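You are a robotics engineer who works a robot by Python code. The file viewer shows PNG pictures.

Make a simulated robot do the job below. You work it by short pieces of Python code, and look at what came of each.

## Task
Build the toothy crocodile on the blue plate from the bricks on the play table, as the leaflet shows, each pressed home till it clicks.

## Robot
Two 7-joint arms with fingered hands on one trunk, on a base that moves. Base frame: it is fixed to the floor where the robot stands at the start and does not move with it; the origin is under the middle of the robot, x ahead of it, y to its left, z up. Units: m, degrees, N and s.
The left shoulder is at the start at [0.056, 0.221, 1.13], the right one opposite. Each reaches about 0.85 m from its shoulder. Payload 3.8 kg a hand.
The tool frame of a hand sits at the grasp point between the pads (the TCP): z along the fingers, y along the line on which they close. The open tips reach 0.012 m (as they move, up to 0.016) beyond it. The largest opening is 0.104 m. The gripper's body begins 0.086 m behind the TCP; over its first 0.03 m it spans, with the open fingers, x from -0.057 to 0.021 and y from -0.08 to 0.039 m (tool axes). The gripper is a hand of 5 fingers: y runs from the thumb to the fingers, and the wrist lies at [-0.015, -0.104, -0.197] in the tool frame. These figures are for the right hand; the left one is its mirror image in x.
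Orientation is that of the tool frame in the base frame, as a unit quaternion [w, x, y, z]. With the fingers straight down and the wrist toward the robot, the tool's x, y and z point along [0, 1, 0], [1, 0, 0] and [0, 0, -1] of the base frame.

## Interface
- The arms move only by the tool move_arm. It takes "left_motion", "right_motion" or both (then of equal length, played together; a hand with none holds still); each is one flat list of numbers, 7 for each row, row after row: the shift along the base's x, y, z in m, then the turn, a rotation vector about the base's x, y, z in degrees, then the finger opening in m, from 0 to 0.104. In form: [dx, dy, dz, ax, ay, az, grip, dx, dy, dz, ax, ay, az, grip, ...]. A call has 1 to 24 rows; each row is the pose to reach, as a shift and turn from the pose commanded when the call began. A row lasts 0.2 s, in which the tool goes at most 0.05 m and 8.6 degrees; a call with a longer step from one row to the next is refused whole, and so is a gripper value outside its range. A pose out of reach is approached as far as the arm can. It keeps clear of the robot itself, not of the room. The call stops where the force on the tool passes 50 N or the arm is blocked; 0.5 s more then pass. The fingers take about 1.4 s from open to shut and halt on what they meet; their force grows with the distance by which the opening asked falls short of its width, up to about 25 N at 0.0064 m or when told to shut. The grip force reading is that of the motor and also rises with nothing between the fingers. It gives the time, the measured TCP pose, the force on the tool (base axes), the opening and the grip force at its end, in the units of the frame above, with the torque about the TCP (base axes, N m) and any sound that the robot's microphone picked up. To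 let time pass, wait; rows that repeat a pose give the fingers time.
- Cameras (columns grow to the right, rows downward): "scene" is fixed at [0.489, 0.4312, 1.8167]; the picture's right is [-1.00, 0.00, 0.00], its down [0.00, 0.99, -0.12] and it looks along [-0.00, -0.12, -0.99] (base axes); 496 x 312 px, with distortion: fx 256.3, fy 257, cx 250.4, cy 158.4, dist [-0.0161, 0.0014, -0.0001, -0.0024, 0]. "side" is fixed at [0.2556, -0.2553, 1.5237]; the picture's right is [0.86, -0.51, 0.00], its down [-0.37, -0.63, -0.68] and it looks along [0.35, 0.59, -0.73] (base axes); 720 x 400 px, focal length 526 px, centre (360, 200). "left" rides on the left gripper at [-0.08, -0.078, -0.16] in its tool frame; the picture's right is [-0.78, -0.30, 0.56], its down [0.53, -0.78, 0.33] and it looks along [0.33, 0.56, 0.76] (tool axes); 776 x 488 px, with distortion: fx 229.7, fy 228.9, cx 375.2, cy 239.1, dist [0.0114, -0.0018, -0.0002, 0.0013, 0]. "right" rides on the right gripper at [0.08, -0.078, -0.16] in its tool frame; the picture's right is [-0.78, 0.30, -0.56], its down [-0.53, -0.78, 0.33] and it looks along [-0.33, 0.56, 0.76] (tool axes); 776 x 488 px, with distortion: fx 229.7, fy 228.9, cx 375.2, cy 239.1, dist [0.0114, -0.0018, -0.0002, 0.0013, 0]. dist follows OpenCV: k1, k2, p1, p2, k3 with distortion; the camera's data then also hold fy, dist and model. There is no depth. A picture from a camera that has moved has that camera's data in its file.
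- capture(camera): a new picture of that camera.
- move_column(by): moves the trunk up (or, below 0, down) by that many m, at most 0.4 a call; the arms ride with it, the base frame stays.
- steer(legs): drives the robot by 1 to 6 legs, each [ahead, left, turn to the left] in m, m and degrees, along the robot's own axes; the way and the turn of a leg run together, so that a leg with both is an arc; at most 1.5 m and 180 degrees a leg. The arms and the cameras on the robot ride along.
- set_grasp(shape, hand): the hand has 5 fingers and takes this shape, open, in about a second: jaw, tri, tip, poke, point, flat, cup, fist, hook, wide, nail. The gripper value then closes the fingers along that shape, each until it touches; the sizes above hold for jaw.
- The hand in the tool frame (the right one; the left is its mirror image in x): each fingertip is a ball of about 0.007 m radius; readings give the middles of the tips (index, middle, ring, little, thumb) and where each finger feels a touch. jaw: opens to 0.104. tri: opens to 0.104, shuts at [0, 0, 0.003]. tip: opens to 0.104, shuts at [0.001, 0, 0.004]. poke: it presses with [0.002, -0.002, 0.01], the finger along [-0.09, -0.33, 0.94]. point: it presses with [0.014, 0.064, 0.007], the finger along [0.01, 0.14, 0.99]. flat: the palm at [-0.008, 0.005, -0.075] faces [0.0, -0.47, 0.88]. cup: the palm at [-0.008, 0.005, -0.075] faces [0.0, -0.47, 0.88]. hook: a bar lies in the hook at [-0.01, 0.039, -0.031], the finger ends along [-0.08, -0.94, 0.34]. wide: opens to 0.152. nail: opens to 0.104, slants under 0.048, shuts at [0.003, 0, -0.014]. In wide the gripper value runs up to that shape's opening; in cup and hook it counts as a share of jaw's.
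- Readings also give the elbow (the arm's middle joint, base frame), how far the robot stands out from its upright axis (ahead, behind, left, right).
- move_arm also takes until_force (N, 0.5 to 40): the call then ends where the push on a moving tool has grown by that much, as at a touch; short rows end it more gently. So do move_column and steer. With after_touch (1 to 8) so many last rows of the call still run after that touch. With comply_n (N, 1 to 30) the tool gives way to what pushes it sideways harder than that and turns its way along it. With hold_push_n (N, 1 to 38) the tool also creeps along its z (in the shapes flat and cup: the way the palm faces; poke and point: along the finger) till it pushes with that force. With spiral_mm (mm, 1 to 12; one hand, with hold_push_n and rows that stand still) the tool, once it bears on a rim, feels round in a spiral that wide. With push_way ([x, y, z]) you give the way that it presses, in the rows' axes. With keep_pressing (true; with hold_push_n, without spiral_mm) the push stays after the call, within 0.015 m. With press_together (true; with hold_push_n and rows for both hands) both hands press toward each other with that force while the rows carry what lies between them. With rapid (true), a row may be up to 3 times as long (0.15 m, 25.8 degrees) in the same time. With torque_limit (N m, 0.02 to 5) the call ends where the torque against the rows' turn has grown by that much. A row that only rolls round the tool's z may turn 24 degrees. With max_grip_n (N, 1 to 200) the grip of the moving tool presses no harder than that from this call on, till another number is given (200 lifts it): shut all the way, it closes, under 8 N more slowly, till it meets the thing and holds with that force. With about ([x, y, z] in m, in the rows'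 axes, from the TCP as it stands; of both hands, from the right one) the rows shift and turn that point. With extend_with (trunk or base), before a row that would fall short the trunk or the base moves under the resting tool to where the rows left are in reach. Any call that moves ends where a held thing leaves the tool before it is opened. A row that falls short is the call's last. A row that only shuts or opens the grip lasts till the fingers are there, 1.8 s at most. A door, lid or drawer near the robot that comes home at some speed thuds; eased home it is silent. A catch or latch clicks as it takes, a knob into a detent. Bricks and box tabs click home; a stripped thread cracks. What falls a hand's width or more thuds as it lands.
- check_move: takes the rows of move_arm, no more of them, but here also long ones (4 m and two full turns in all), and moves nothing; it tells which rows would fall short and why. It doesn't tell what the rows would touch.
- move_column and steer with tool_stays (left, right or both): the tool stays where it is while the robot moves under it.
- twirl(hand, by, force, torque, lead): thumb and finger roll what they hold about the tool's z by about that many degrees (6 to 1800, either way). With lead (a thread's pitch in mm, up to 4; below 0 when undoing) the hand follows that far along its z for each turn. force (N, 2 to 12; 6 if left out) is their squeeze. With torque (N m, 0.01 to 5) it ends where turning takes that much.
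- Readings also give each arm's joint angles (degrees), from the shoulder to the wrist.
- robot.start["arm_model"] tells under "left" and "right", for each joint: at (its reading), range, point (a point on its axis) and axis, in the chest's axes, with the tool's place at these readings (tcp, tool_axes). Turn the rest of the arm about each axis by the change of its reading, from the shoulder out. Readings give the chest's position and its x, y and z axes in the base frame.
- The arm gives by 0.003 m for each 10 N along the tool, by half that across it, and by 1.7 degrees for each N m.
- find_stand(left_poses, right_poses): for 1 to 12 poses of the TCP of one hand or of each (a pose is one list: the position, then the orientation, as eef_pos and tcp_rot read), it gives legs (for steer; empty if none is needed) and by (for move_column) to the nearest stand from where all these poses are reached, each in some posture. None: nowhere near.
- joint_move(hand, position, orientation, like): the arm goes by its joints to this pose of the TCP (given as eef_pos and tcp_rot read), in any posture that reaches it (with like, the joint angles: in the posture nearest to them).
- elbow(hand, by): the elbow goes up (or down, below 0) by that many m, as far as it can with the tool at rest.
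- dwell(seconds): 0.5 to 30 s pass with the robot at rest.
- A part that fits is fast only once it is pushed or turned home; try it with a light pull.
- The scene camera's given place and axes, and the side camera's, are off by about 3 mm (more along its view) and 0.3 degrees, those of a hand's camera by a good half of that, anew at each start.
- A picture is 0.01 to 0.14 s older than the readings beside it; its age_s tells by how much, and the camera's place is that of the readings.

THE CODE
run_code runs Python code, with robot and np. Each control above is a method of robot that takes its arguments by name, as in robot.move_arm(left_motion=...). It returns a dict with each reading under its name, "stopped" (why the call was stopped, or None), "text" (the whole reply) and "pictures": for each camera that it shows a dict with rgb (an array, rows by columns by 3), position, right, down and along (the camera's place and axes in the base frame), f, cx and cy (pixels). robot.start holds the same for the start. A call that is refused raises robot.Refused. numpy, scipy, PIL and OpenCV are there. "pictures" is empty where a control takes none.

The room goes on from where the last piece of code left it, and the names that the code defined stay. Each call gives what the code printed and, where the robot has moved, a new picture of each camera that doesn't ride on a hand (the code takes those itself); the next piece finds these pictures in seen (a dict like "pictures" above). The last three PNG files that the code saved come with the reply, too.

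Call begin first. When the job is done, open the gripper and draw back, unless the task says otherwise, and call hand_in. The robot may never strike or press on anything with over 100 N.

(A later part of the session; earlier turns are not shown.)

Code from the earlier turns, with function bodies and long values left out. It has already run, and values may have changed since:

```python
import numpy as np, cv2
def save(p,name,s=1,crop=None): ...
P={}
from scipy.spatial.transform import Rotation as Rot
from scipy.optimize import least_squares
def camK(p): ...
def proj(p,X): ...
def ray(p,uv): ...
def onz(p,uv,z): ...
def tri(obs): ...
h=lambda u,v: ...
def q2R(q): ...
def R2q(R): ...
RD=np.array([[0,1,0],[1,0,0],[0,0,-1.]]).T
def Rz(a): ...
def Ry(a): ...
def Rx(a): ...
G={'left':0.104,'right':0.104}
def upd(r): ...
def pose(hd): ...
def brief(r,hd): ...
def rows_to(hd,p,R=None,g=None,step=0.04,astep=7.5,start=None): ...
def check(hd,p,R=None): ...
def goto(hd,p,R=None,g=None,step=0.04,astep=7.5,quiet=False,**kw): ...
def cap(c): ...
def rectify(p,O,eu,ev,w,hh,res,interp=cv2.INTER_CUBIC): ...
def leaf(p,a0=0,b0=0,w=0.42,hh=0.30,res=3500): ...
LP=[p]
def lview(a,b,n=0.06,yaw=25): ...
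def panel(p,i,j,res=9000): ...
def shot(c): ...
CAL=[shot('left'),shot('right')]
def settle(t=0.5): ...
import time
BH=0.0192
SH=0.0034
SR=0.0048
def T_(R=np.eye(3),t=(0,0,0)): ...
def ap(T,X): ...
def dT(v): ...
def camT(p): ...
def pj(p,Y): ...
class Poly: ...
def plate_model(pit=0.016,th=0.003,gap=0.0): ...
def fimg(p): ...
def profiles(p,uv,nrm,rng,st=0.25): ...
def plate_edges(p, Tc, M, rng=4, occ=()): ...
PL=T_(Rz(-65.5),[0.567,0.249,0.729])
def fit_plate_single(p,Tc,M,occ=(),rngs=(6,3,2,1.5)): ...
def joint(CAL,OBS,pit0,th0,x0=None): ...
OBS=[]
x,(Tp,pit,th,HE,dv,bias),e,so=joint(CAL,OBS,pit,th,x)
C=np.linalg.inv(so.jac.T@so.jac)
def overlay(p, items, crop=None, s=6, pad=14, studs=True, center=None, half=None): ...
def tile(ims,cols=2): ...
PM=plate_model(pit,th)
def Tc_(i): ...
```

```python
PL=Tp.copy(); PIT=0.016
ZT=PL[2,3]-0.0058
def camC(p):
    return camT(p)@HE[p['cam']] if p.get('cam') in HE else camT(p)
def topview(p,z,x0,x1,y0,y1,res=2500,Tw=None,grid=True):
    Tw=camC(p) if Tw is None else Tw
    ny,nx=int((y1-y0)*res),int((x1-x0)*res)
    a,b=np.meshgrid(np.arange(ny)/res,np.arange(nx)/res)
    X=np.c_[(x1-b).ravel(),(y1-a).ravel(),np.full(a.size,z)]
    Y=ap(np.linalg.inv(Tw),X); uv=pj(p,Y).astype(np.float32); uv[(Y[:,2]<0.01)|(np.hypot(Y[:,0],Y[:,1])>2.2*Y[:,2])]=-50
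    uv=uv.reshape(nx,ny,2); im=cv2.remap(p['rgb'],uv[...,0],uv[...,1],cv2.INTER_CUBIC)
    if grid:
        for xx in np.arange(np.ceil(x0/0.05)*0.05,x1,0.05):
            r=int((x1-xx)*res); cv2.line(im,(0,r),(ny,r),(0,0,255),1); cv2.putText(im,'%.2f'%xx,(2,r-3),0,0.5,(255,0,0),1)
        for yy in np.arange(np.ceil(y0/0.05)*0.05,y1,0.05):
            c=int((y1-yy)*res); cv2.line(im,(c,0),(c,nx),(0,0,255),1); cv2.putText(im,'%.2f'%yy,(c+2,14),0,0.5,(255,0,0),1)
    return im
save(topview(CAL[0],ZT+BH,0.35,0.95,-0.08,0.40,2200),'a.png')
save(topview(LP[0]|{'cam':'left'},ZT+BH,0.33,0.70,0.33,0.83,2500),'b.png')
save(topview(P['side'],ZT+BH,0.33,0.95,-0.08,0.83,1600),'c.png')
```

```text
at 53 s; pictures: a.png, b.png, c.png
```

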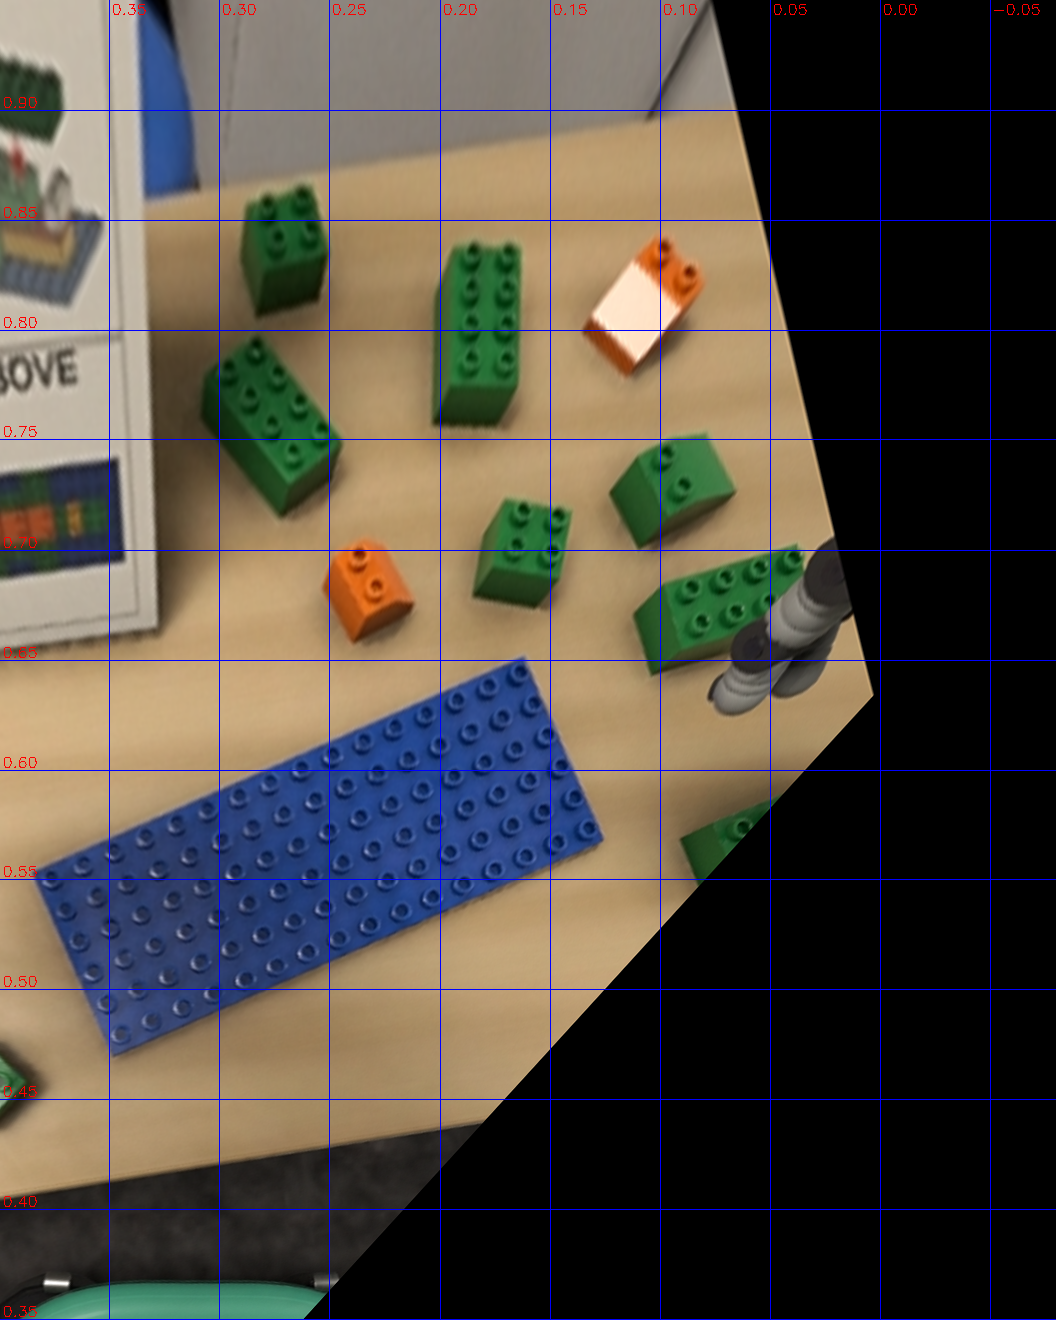

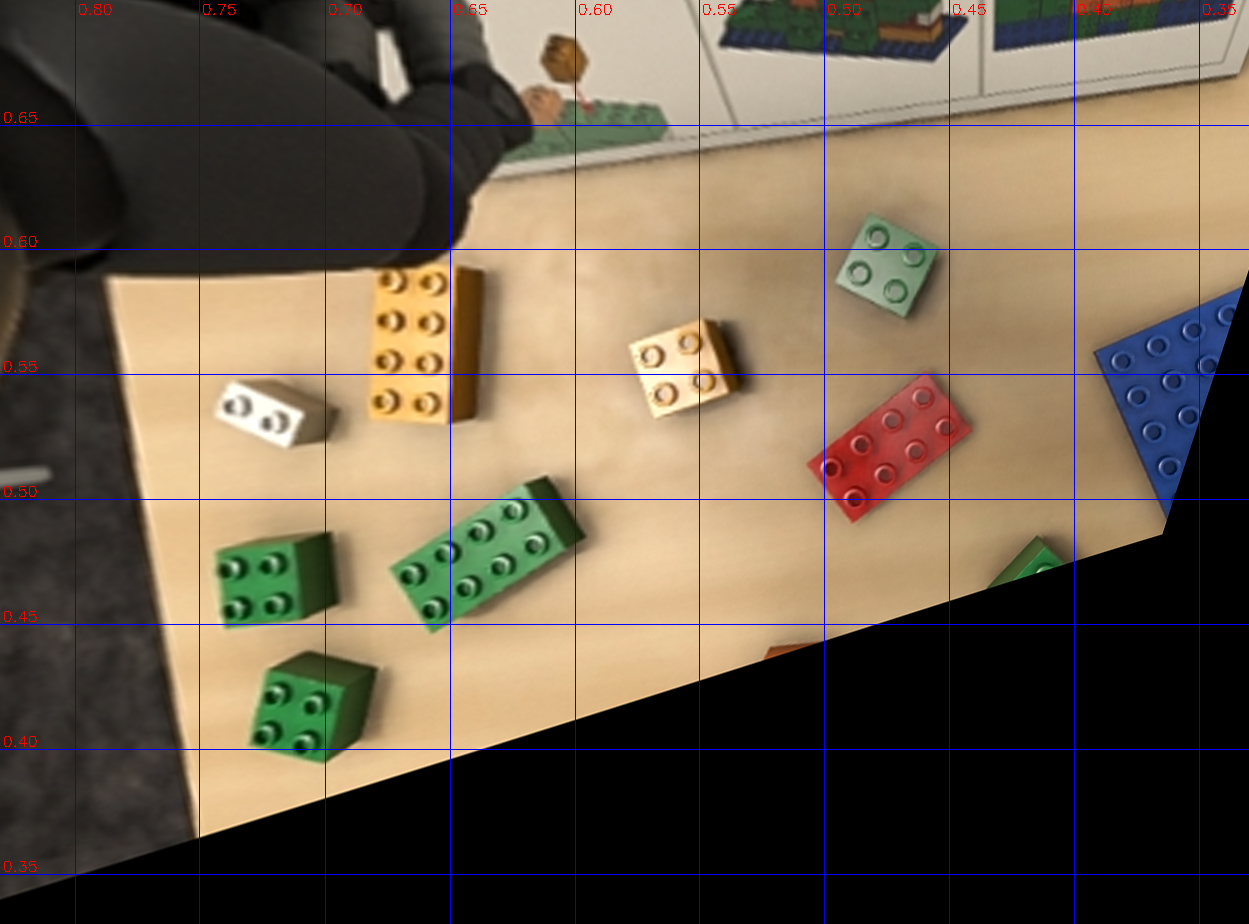

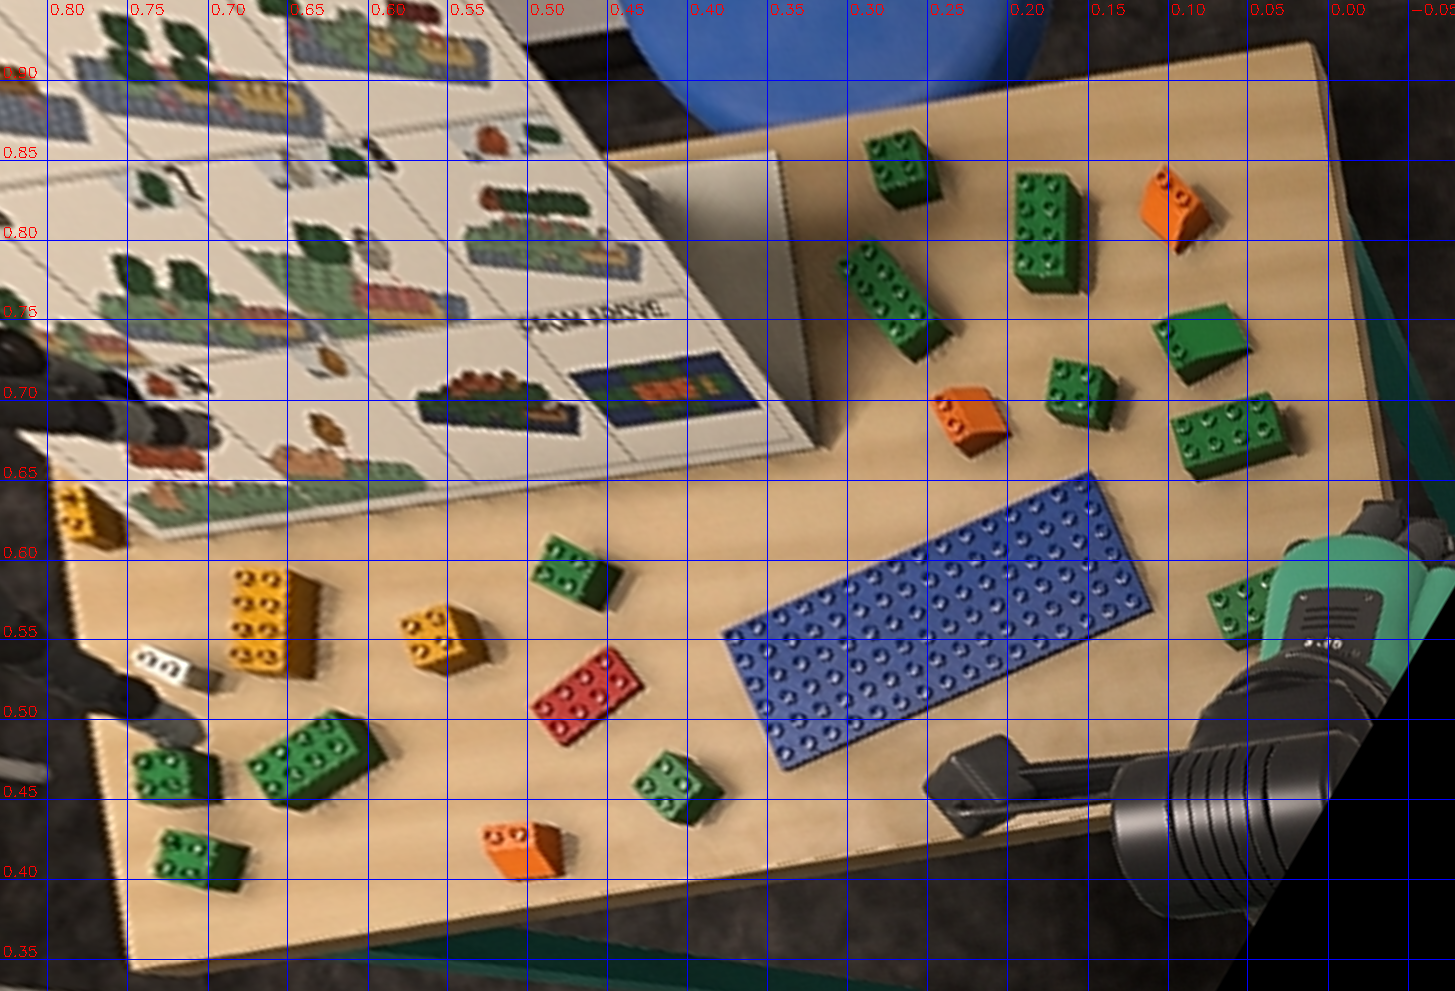

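```python
GAP=0.0001
def brick(nu,nv,hh=BH,slope=False,lip=0.0034):
    a=nu*PIT/2-GAP
    if slope:
        prof=[(-a,0),(a,0),(a,hh),(a+GAP-PIT,hh),(-a,lip)]
        st=[[(nu/2-0.5)*PIT,(j-(nv-1)/2)*PIT,hh] for j in range(nv)]
    else:
        prof=[(-a,0),(a,0),(a,hh),(-a,hh)]
        st=[[(i-(nu-1)/2)*PIT,(j-(nv-1)/2)*PIT,hh] for i in range(nu) for j in range(nv)]
    M=Poly(prof,nv*PIT/2-GAP,st); M.nu=nu;M.nv=nv;M.h=hh;M.slope=slope; return M
MOD={'22':brick(2,2),'24':brick(4,2),'12':brick(2,1),'P':brick(4,2,BH/3),'S2':brick(2,2,slope=True),'S3':brick(3,2,slope=True)}
B0=dict(G22a=('22',.592,.474,-25.6),Y22=('22',.552,.560,18.4),Y24=('24',.562,.665,-2),R24=('P',.521,.474,-53),W12=('12',.534,.726,68),
G24a=('24',.476,.641,-58),G22b=('22',.465,.727,6),G22c=('22',.413,.713,-14),G22d=('22',.458,.413,45),O1=('S2',.420,.510,2),Y12=('12',.625,.780,10),
G22e=('22',.846,.270,13),G24b=('24',.767,.276,36.5),G24c=('24',.808,.179,0),O2=('S2',.815,.104,-46),O3=('S2',.690,.228,117),G22f=('22',.706,.157,-9),
GS3=('S3',.741,.082,120),G24d=('24',.681,.063,-74),G24e=('24',.572,.044,-70),GS2=('S2',.505,-.005,-88))
BK={k:dict(M=MOD[v[0]],T=T_(Rz(v[3]),[v[1],v[2],ZT]),placed=False) for k,v in B0.items()}
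def yawof(T): return np.degrees(np.arctan2(T[1,0],T[0,0]))
def handmask(p):
    # hand pixels: dark grey or teal
    im=cv2.GaussianBlur(p['rgb'],(0,0),0.7).astype(float); mx=im.max(2);mn=im.min(2)
    return ((mx-mn)<0.22*mx+3)&(mx<150)
def brick_edges(p,Tc,M,rng=3,occ=(),minb=10,grey=True):
    c=np.linalg.inv(Tc)[:3,3]
    X,Tn,sil,eid=M.samples(c,0.0012,0.002)
    Y=ap(Tc,X); uv=pj(p,Y); t=pj(p,ap(Tc,X+Tn*1e-3))-uv; tl=np.linalg.norm(t,axis=1); t/=tl[:,None]+1e-12
    n=np.c_[t[:,1],-t[:,0]]
    H,W=p['rgb'].shape[:2]
    ok=(uv[:,0]>6)&(uv[:,0]<W-6)&(uv[:,1]>6)&(uv[:,1]<H-6)&(Y[:,2]>0.02)&(tl>0.35*np.median(tl))
    for Mo,To in occ:
        Ti=np.linalg.inv(To); ok&=~Mo.hit(ap(Ti,c),ap(Ti,X),0.0002)
    # edges hidden behind own studs
    if len(M.studs):
        d=c-X
        for hh in(SH*0.5,SH):
            q=X+d*((M.h+hh-X[:,2])/d[:,2])[:,None]
            ok&=~((np.linalg.norm(q[:,None,:2]-M.studs[None,:,:2],axis=2).min(1)<SR+0.0012)&(X[:,2]>M.h-1e-4))
    if grey:
        if 'hm' not in p: p['hm']=cv2.dilate(cv2.morphologyEx(handmask(p).astype(np.uint8),cv2.MORPH_OPEN,np.ones((5,5),np.uint8)),np.ones((5,5),np.uint8))
        ii=np.clip(np.round(uv).astype(int),0,[W-1,H-1]); ok&=p['hm'][ii[:,1],ii[:,0]]==0
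    X,uv,n,eid,sil=X[ok],uv[ok],n[ok],eid[ok],sil[ok]
    if len(X)==0: return X,uv,n,eid,np.zeros(0)
    s,pr=profiles(p,uv,n,rng)
    g=np.linalg.norm(pr[:,4:]-pr[:,:-4],axis=2); sg=s[2:-2]
    g2=np.where(np.abs(sg)[None]<=rng,g*np.exp(-0.5*(sg/(1.3*rng))**2)[None],-1)
    k=np.clip(g2.argmax(1),1,len(sg)-2); I=np.arange(len(k))
    for _ in range(2): k=np.clip(k+(g[I,k+1]>g[I,k]).astype(int)-((g[I,k-1]>g[I,k])&(g[I,k+1]<=g[I,k])).astype(int),1,len(sg)-2)
    a,b,cc=g[I,k-1],g[I,k],g[I,k+1]
    off=sg[k]+0.25*np.clip(0.5*(a-cc)/(a-2*b+cc-1e-9),-1,1)
    ok=(b>minb)&(b>=a)&(b>=cc)
    w=np.minimum(b/35,1)*np.where(X[:,2]<1e-4,0.4,1)
    return X[ok],(uv+off[:,None]*n)[ok],n[ok],eid[ok],w[ok]
def fit_brick(views,T,M,sig=(0.01,0.01,1e-5,1e-5,1e-5,0.3),rngs=(4,3,2,1.5,1.2),occ=(),T0=None,grey=True):
    # views: (pic, camera pose in the frame of T); sig: prior in the brick's axes about T0
    T0=T.copy() if T0 is None else T0; sig=np.array(sig,float)
    D=np.linalg.inv(T0)@T; v=np.r_[D[:3,3],Rot.from_matrix(D[:3,:3]).as_rotvec()]
    for rng in rngs:
        Tk=T0@dT(v)
        ob=[(p,np.linalg.inv(Tw),brick_edges(p,np.linalg.inv(Tw)@Tk,M,rng,[(Mo,np.linalg.inv(Tk)@To) for Mo,To in occ],grey=grey)) for p,Tw in views]
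        ob=[o for o in ob if len(o[2][0])>3]
        if not ob: return T,dict(n=0,rms=9,sd=np.ones(6),ob=[])
        def f(v): return np.concatenate([((pj(p,ap(Ti@T0@dT(v),X))-uv)*n).sum(1) for p,Ti,(X,uv,n,eid,w) in ob])
        w=np.concatenate([o[2][4] for o in ob]); sc=max(0.25,rng*0.25)
        for it in range(4):
            e=f(v); ww=np.sqrt(w/(1+(e/sc)**2))/0.8
            so=least_squares(lambda v:np.r_[f(v)*ww,v/sig],v,x_scale=[1e-3]*3+[3e-2]*3,method='lm'); v=so.x
    e=f(v); C=np.linalg.inv(so.jac.T@so.jac)
    return T0@dT(v),dict(n=len(e),rms=float(np.median(abs(e))*1.48),sd=np.sqrt(np.diag(C)),ob=ob,v=v)
VW=[(p,camT(p)@HE[p['cam']]@dT(dv[i])) for i,p in enumerate(CAL)]
for p in LP+[P['left']]: p['cam']='left'
P['right']['cam']='right'
VW+=[(p,camC(p)) for p in LP+[P['left'],P['right']]]
def handocc(p,Tw,X):
    uv=pj(p,ap(np.linalg.inv(Tw),X)); 
    poly=np.array([[0,300],[190,280],[260,215],[305,195],[330,197],[392,245],[410,320],[370,345],[300,330],[250,400],[210,488],[0,488]],np.float32)
    if p['cam']=='right': poly=np.c_[776-8-poly[:,0],poly[:,1]].astype(np.float32)
    return any(cv2.pointPolygonTest(poly,(float(a),float(b)),True)>-2 for a,b in uv)
def goodviews(k,VW,n=4):
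    b=BK[k]; out=[]
    for p,Tw in VW:
        Xw=ap(b['T'],b['M'].V); Y=ap(np.linalg.inv(Tw),Xw)
        if Y[:,2].min()<0.05: continue
        uv=pj(p,Y)
        if uv.min()<8 or uv[:,0].max()>768 or uv[:,1].max()>480 or handocc(p,Tw,Xw): continue
        out.append((-cv2.contourArea(cv2.convexHull(uv.astype(np.float32))),len(out),p,Tw))
    return [(o[2],o[3]) for o in sorted(out,key=lambda o:o[:2])[:n]]
t0=time.time(); ims=[]
for k,b in BK.items():
    vs=goodviews(k,VW,5)
    if not vs: print(k,'no view'); continue
    T,inf=fit_brick(vs,b['T'],b['M'],grey=k!='W12'); b['T']=T
    print(k,len(vs),T[:2,3].round(4),round(yawof(T),1),inf['n'],round(inf['rms'],2))
    p,Tw=vs[0]; im=overlay(p,[(b['M'],np.linalg.inv(Tw)@T,(255,0,255))],s=5,pad=6); f=300/max(im.shape[:2]); im=cv2.resize(im,None,fx=f,fy=f,interpolation=cv2.INTER_AREA); cv2.putText(im,k,(2,14),0,0.6,(0,0,255),2); ims.append(im)
save(tile(ims,5),'a.png'); print(time.time()-t0)
```

```text
G22a 5 [0.5941 0.4751] -26.7 727 0.58
Y22 5 [0.5514 0.5583] 19.3 763 0.55
Y24 4 [0.5624 0.665 ] -3.2 799 0.47
R24 5 [0.5195 0.4748] -52.2 1137 0.61
W12 5 [0.5328 0.7264] 68.5 665 0.53
G24a 4 [0.4764 0.6393] -57.9 949 0.41
G22b 5 [0.4649 0.7268] 6.4 941 0.68
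G22c 4 [0.4133 0.7116] -13.5 718 0.56
G22d 5 [0.4584 0.411 ] 46.3 813 0.48
O1 5 [0.4188 0.5086] 5.3 904 0.61
Y12 4 [0.6261 0.7805] 11.8 416 0.71
G22e 5 [0.8482 0.2692] 14.4 825 0.74
G24b 5 [0.7659 0.2758] 37.9 1194 0.57
G24c 5 [0.8072 0.179 ] -1.5 1278 0.42
O2 5 [0.8213 0.1012] -46.3 855 0.46
O3 5 [0.6922 0.227 ] 118.3 1024 0.48
G22f 5 [0.7058 0.158 ] -10.4 876 0.44
GS3 5 [0.742  0.0814] 121.1 1057 0.53
G24d 5 [0.6796 0.0632] -73.2 1220 0.46
G24e 5 [0.574  0.0397] -68.2 1045 0.65
GS2 4 [ 0.505 -0.005] -88.0 655 1.05
10.244320392608643
at 53 s; pictures: a.png
```

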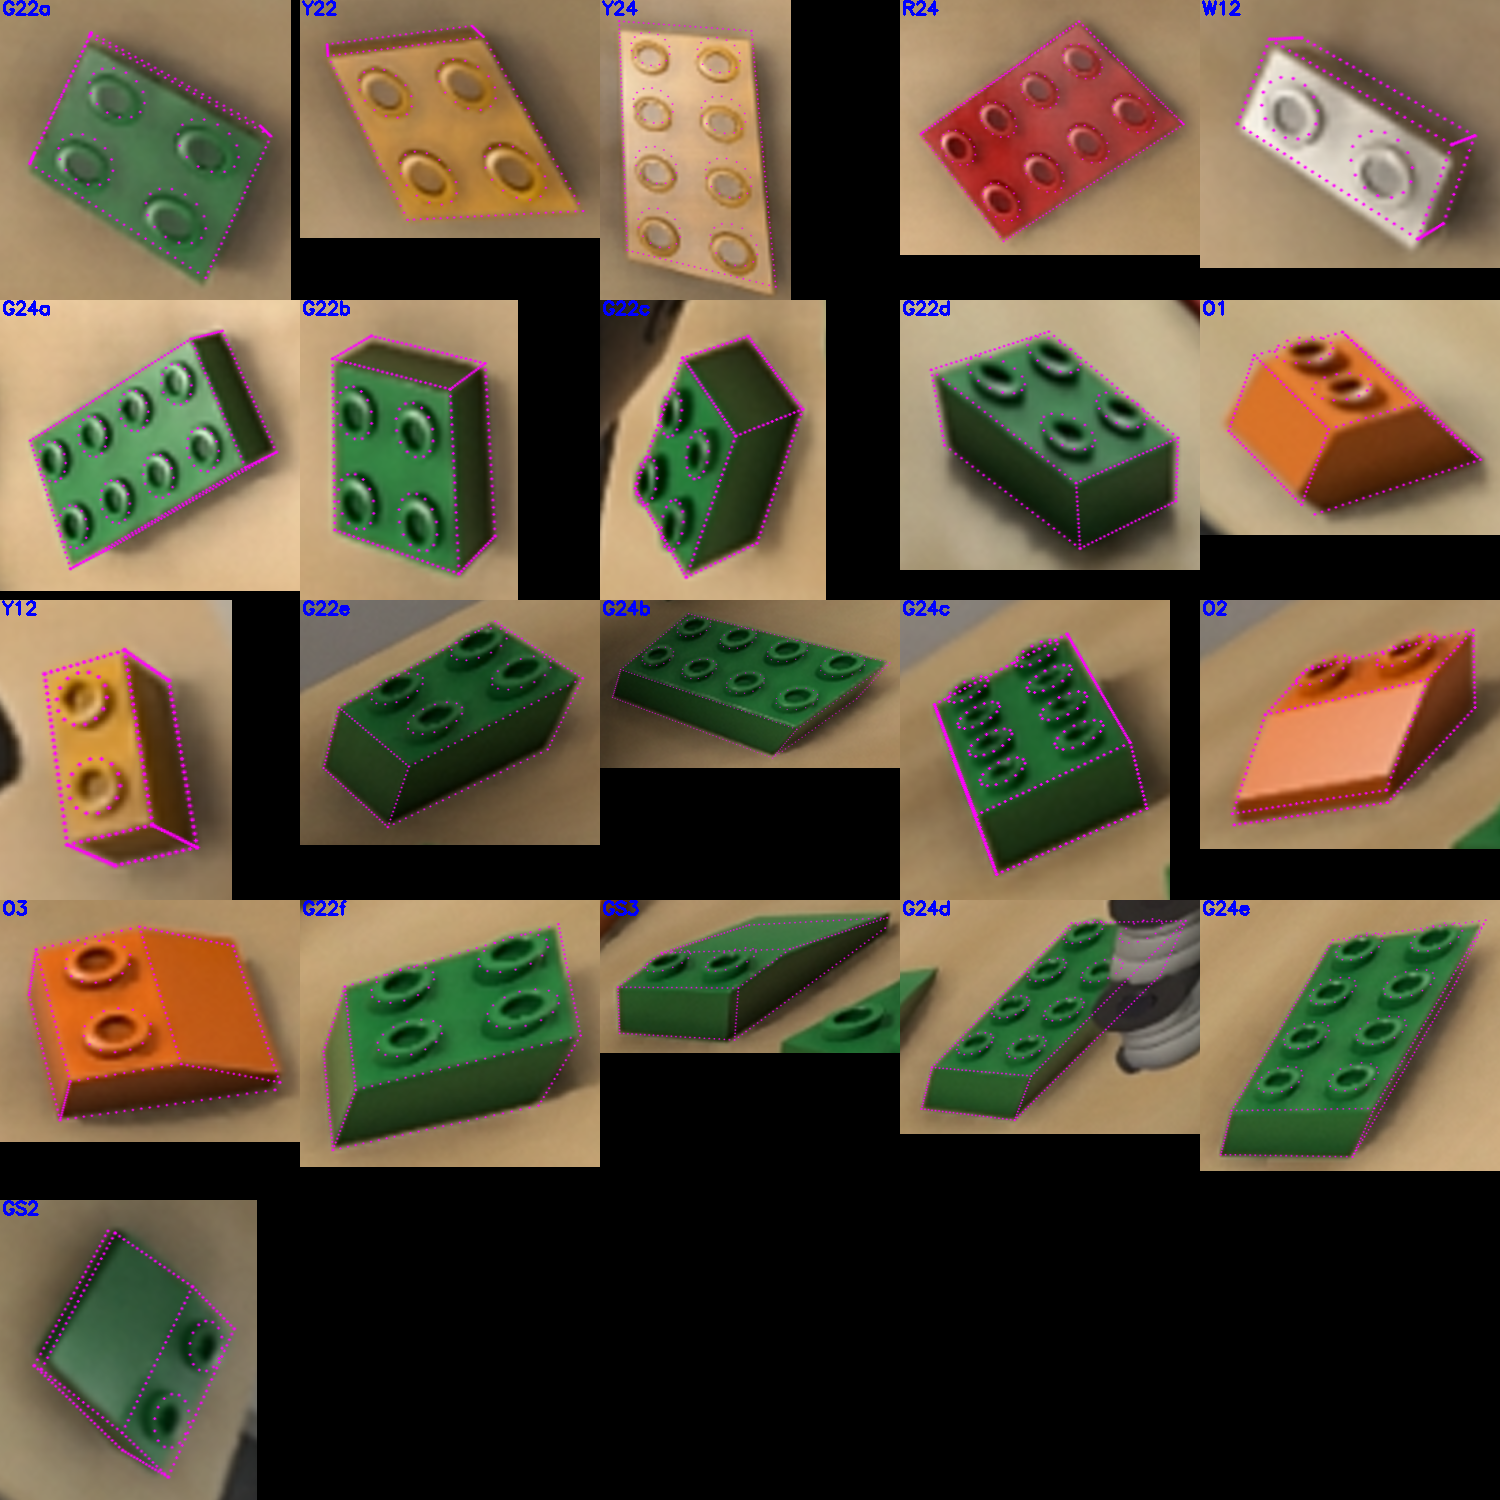

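```python
def gn(f,v,sig,w,sc,its=5,h=1e-5):
    v=np.array(v,float); sig=np.array(sig,float)
    for it in range(its):
        e=f(v); J=np.stack([(f(v+h*np.eye(len(v))[i])-e)/h for i in range(len(v))],1)
        W=w/(1+(e/sc)**2)/0.8**2
        A=J.T@(J*W[:,None])+np.diag(1/sig**2); v=v-np.linalg.solve(A,J.T@(W*e)+v/sig**2)
    return v,np.linalg.inv(A)
def fit_brick(views,T,M,sig=(0.01,0.01,1e-5,1e-5,1e-5,0.3),rngs=(4,3,2,1.5,1.2),occ=(),T0=None,grey=True):
    T0=T.copy() if T0 is None else T0
    D=np.linalg.inv(T0)@T; v=np.r_[D[:3,3],Rot.from_matrix(D[:3,:3]).as_rotvec()]
    for rng in rngs:
        Tk=T0@dT(v)
        ob=[(p,np.linalg.inv(Tw),brick_edges(p,np.linalg.inv(Tw)@Tk,M,rng,[(Mo,np.linalg.inv(Tk)@To) for Mo,To in occ],grey=grey)) for p,Tw in views]
        ob=[o for o in ob if len(o[2][0])>3]
        if not ob: return T,dict(n=0,rms=9,sd=np.ones(6),ob=[],v=v,score=0)
        def f(v): return np.concatenate([((pj(p,ap(Ti@T0@dT(v),X))-uv)*n).sum(1) for p,Ti,(X,uv,n,eid,w) in ob])
        w=np.concatenate([o[2][4] for o in ob])
        v,C=gn(f,v,sig,w,max(0.3,rng*0.3))
    e=f(v)
    return T0@dT(v),dict(n=len(e),rms=float(np.median(abs(e))*1.48),sd=np.sqrt(np.diag(C)),ob=ob,v=v,score=float((w*np.exp(-0.5*(e/0.35)**2)).sum()))
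TCAM={}
for c,sx in(('left',-1),('right',1)):
    Rs=[p['Rt'].T@camT(p)[:3,:3] for p in CAL if p['cam']==c]
    TCAM[c]=T_(Rot.from_matrix(Rs).mean().as_matrix(),[0.08*sx,-0.078,-0.16])
b=BK['GS2'];b['T'],inf=fit_brick(goodviews('GS2',VW,5),b['T'],b['M']);print(b['T'][:3,3],yawof(b['T']),inf['rms'])
def rel(hd,d=(0,0,0),rv=(0,0,0),g=None,n=None,step=0.04,hold=0,quiet=False,**kw):
    d=np.array(d,float);rv=np.array(rv,float); g=G[hd] if g is None else g
    n=n or int(max(1,np.ceil(np.linalg.norm(d)/step),np.ceil(np.linalg.norm(rv)/7.5)))
    rows=[np.r_[d*(i+1)/n,rv*(i+1)/n,g] for i in range(n)]+[np.r_[d,rv,g]]*hold
    r=upd(robot.move_arm(**{hd+'_motion':list(map(float,np.concatenate(rows)))},**kw)); G[hd]=g
    if not quiet: brief(r,hd)
    return r
def extra(r):
    known=set(robot.start.keys())
    return {k:v for k,v in r.items() if k not in known}
goto('left',[0.49,0.25,0.80],Rz(23.7)@RD,g=0.02)
goto('left',[0.475,0.22,0.745],Rz(23.7)@RD); settle()
r=rel('left',(0,0,-0.022),n=16,until_force=2.5); print(r['text'])
r=settle(); brief(r,'left'); p=shot('left'); TOUCH=[p]
print(p['tips'])
rel('left',(0,0,0.02))
save(p,'a.png',2)
```

```text
[ 0.50563478 -0.00400675  0.71957831] -93.24595963230524 0.49466312925038985
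left t 55.2 stop None pos [0.4915, 0.2508, 0.7999] rot [ 0.1  0.1 23.7] F [0.3, 0.5, -0.8] open 0.019 gf 0.0
left t 56.2 stop None pos [0.476, 0.222, 0.7451] rot [ 0.1  0.1 23.7] F [0.4, -0.4, 0.8] open 0.019 gf 0.1
left t 58.2 stop stopped in row 5 (left hand): the force on the tool changed by as much as was asked; the commanded pose now lies on the row's line, as far along as the tool got pos [0.477, 0.2195, 0.743] rot [ 0.  -0.2 23.6] F [0.5, 0.1, 1.7] open 0.0193 gf 0.1
clock: 58.2
left_eef_pos: [0.477, 0.2195, 0.743]
left_tcp_rot: [0.001, 0.548, 0.837, 0.001]
left_contact_force: [0.5, 0.1, 1.7]
left_moment: [0.0, 0.01, 0.03]
left_opening: 0.0193
left_grasp_force: 0.1
left_shape: tri
left_fingertips: [[-0.008, 0.0169, 0.0037], [0.0086, 0.0173, 0.0038], [0.025, -0.0076, -0.0552], [0.0363, -0.0073, -0.062], [0.0006, -0.0169, 0.0031]]
left_touch: [[-0.0094, 0.0177, 0.012], -, -, -, -]
left_joint angles: [36.7, 1.9, -57.1, 92.8, -12.6, -99.0, 76.1]
left_elbow: [0.2044, 0.4676, 0.8784]
right_eef_pos: [0.5007, -0.0012, 0.9001]
right_tcp_rot: [0.001, 0.642, 0.767, -0.001]
right_contact_force: [-0.1, 0.0, 0.9]
right_moment: [0.0, 0.02, 0.02]
right_opening: 0.05
right_grasp_force: 0.0
right_shape: tri
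right_fingertips: [[0.0084, 0.031, 0.004], [-0.0071, 0.032, 0.0034], [-0.0256, -0.0066, -0.0559], [-0.0361, -0.0075, -0.0616], [0.0004, -0.0332, 0.0027]]
right_joint angles: [30.3, 58.9, -17.0, 121.9, 51.0, -77.5, 26.9]
right_elbow: [0.1399, -0.2024, 0.9924]
left joints allow a turn about the tool's z of: [200.0, -40.0]
trunk travel left (down, up): [-0.209, 0.247]
robot x, y, heading: [-0.0002, 0.2656, 0.0]
stands out: [0.569, 0.316, 0.335, 0.547]
chest position: [0.0175, 0.2627, 1.1362]
chest axes: [[0.9871, 0.0, -0.16], [0.0001, 1.0, 0.0001], [0.16, -0.0001, 0.9871]]
stopped in row 5 (left hand): the force on the tool changed by as much as was asked; the commanded pose now lies on the row's line, as far along as the tool got
left t 58.8 stop None pos [0.4768, 0.2195, 0.7429] rot [ 0.   0.  23.6] F [0.1, 0.1, 0.7] open 0.0203 gf 0.0
[[-0.0081  0.0168  0.0038]
 [ 0.0086  0.0173  0.0038]
 [ 0.025  -0.0076 -0.0552]
 [ 0.0363 -0.0073 -0.062 ]
 [ 0.0006 -0.0169  0.0031]]
left t 59.4 stop None pos [0.475, 0.2203, 0.7621] rot [ 0.   0.  23.6] F [-0.4, -0.4, 0.2] open 0.0201 gf 0.0
at 59 s; pictures: scene, side, a.png
```

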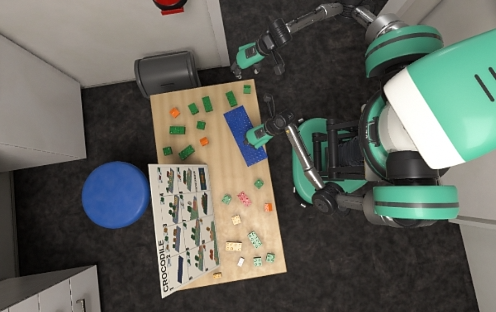

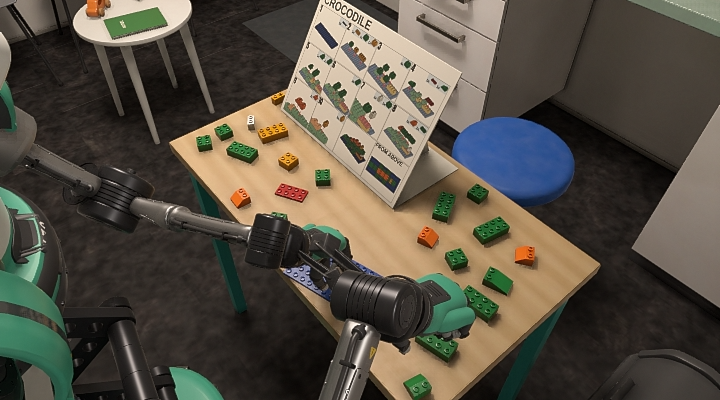

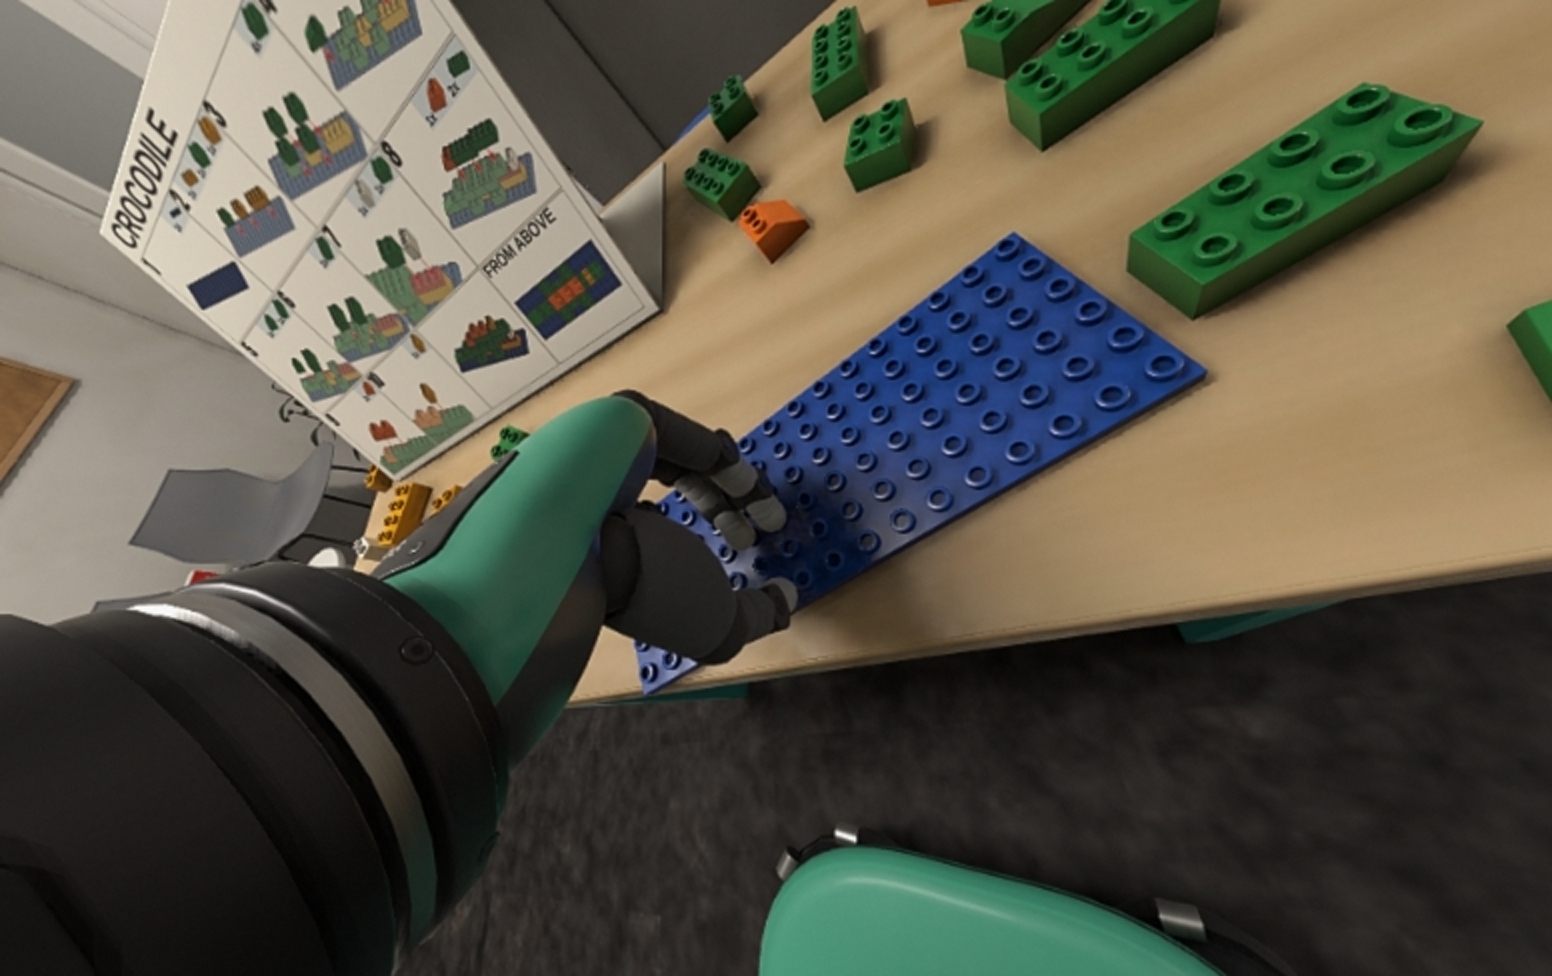

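```python
rel('left',(0,0,0.07))
goto('left',[0.50,0.36,0.85],Rz(10)@RD); settle()
pl=shot('left'); pr=shot('right'); ps=shot('scene'); pd=shot('side')
save(pl,'a.png',2)
save(np.hstack([cv2.resize(P['scene']['rgb'][60:300,130:310],None,fx=4,fy=4,interpolation=cv2.INTER_CUBIC),cv2.resize(ps['rgb'][60:300,130:310],None,fx=4,fy=4,interpolation=cv2.INTER_CUBIC)]),'b.png')
save(topview(pl,PL[2,3],0.35,0.80,-0.05,0.55,2200),'c.png')
```

```text
left t 60.3 stop None pos [0.4728, 0.2208, 0.8335] rot [-0.2 -0.2 23.7] F [-0.1, -0.7, -0.1] open 0.0201 gf 0.1
left t 61.5 stop None pos [0.502, 0.3607, 0.8514] rot [ 0.1 -0.1  9.6] F [0.3, -0.5, 0.5] open 0.0201 gf 0.1
at 62 s; pictures: scene, side, a.png, b.png, c.png
```

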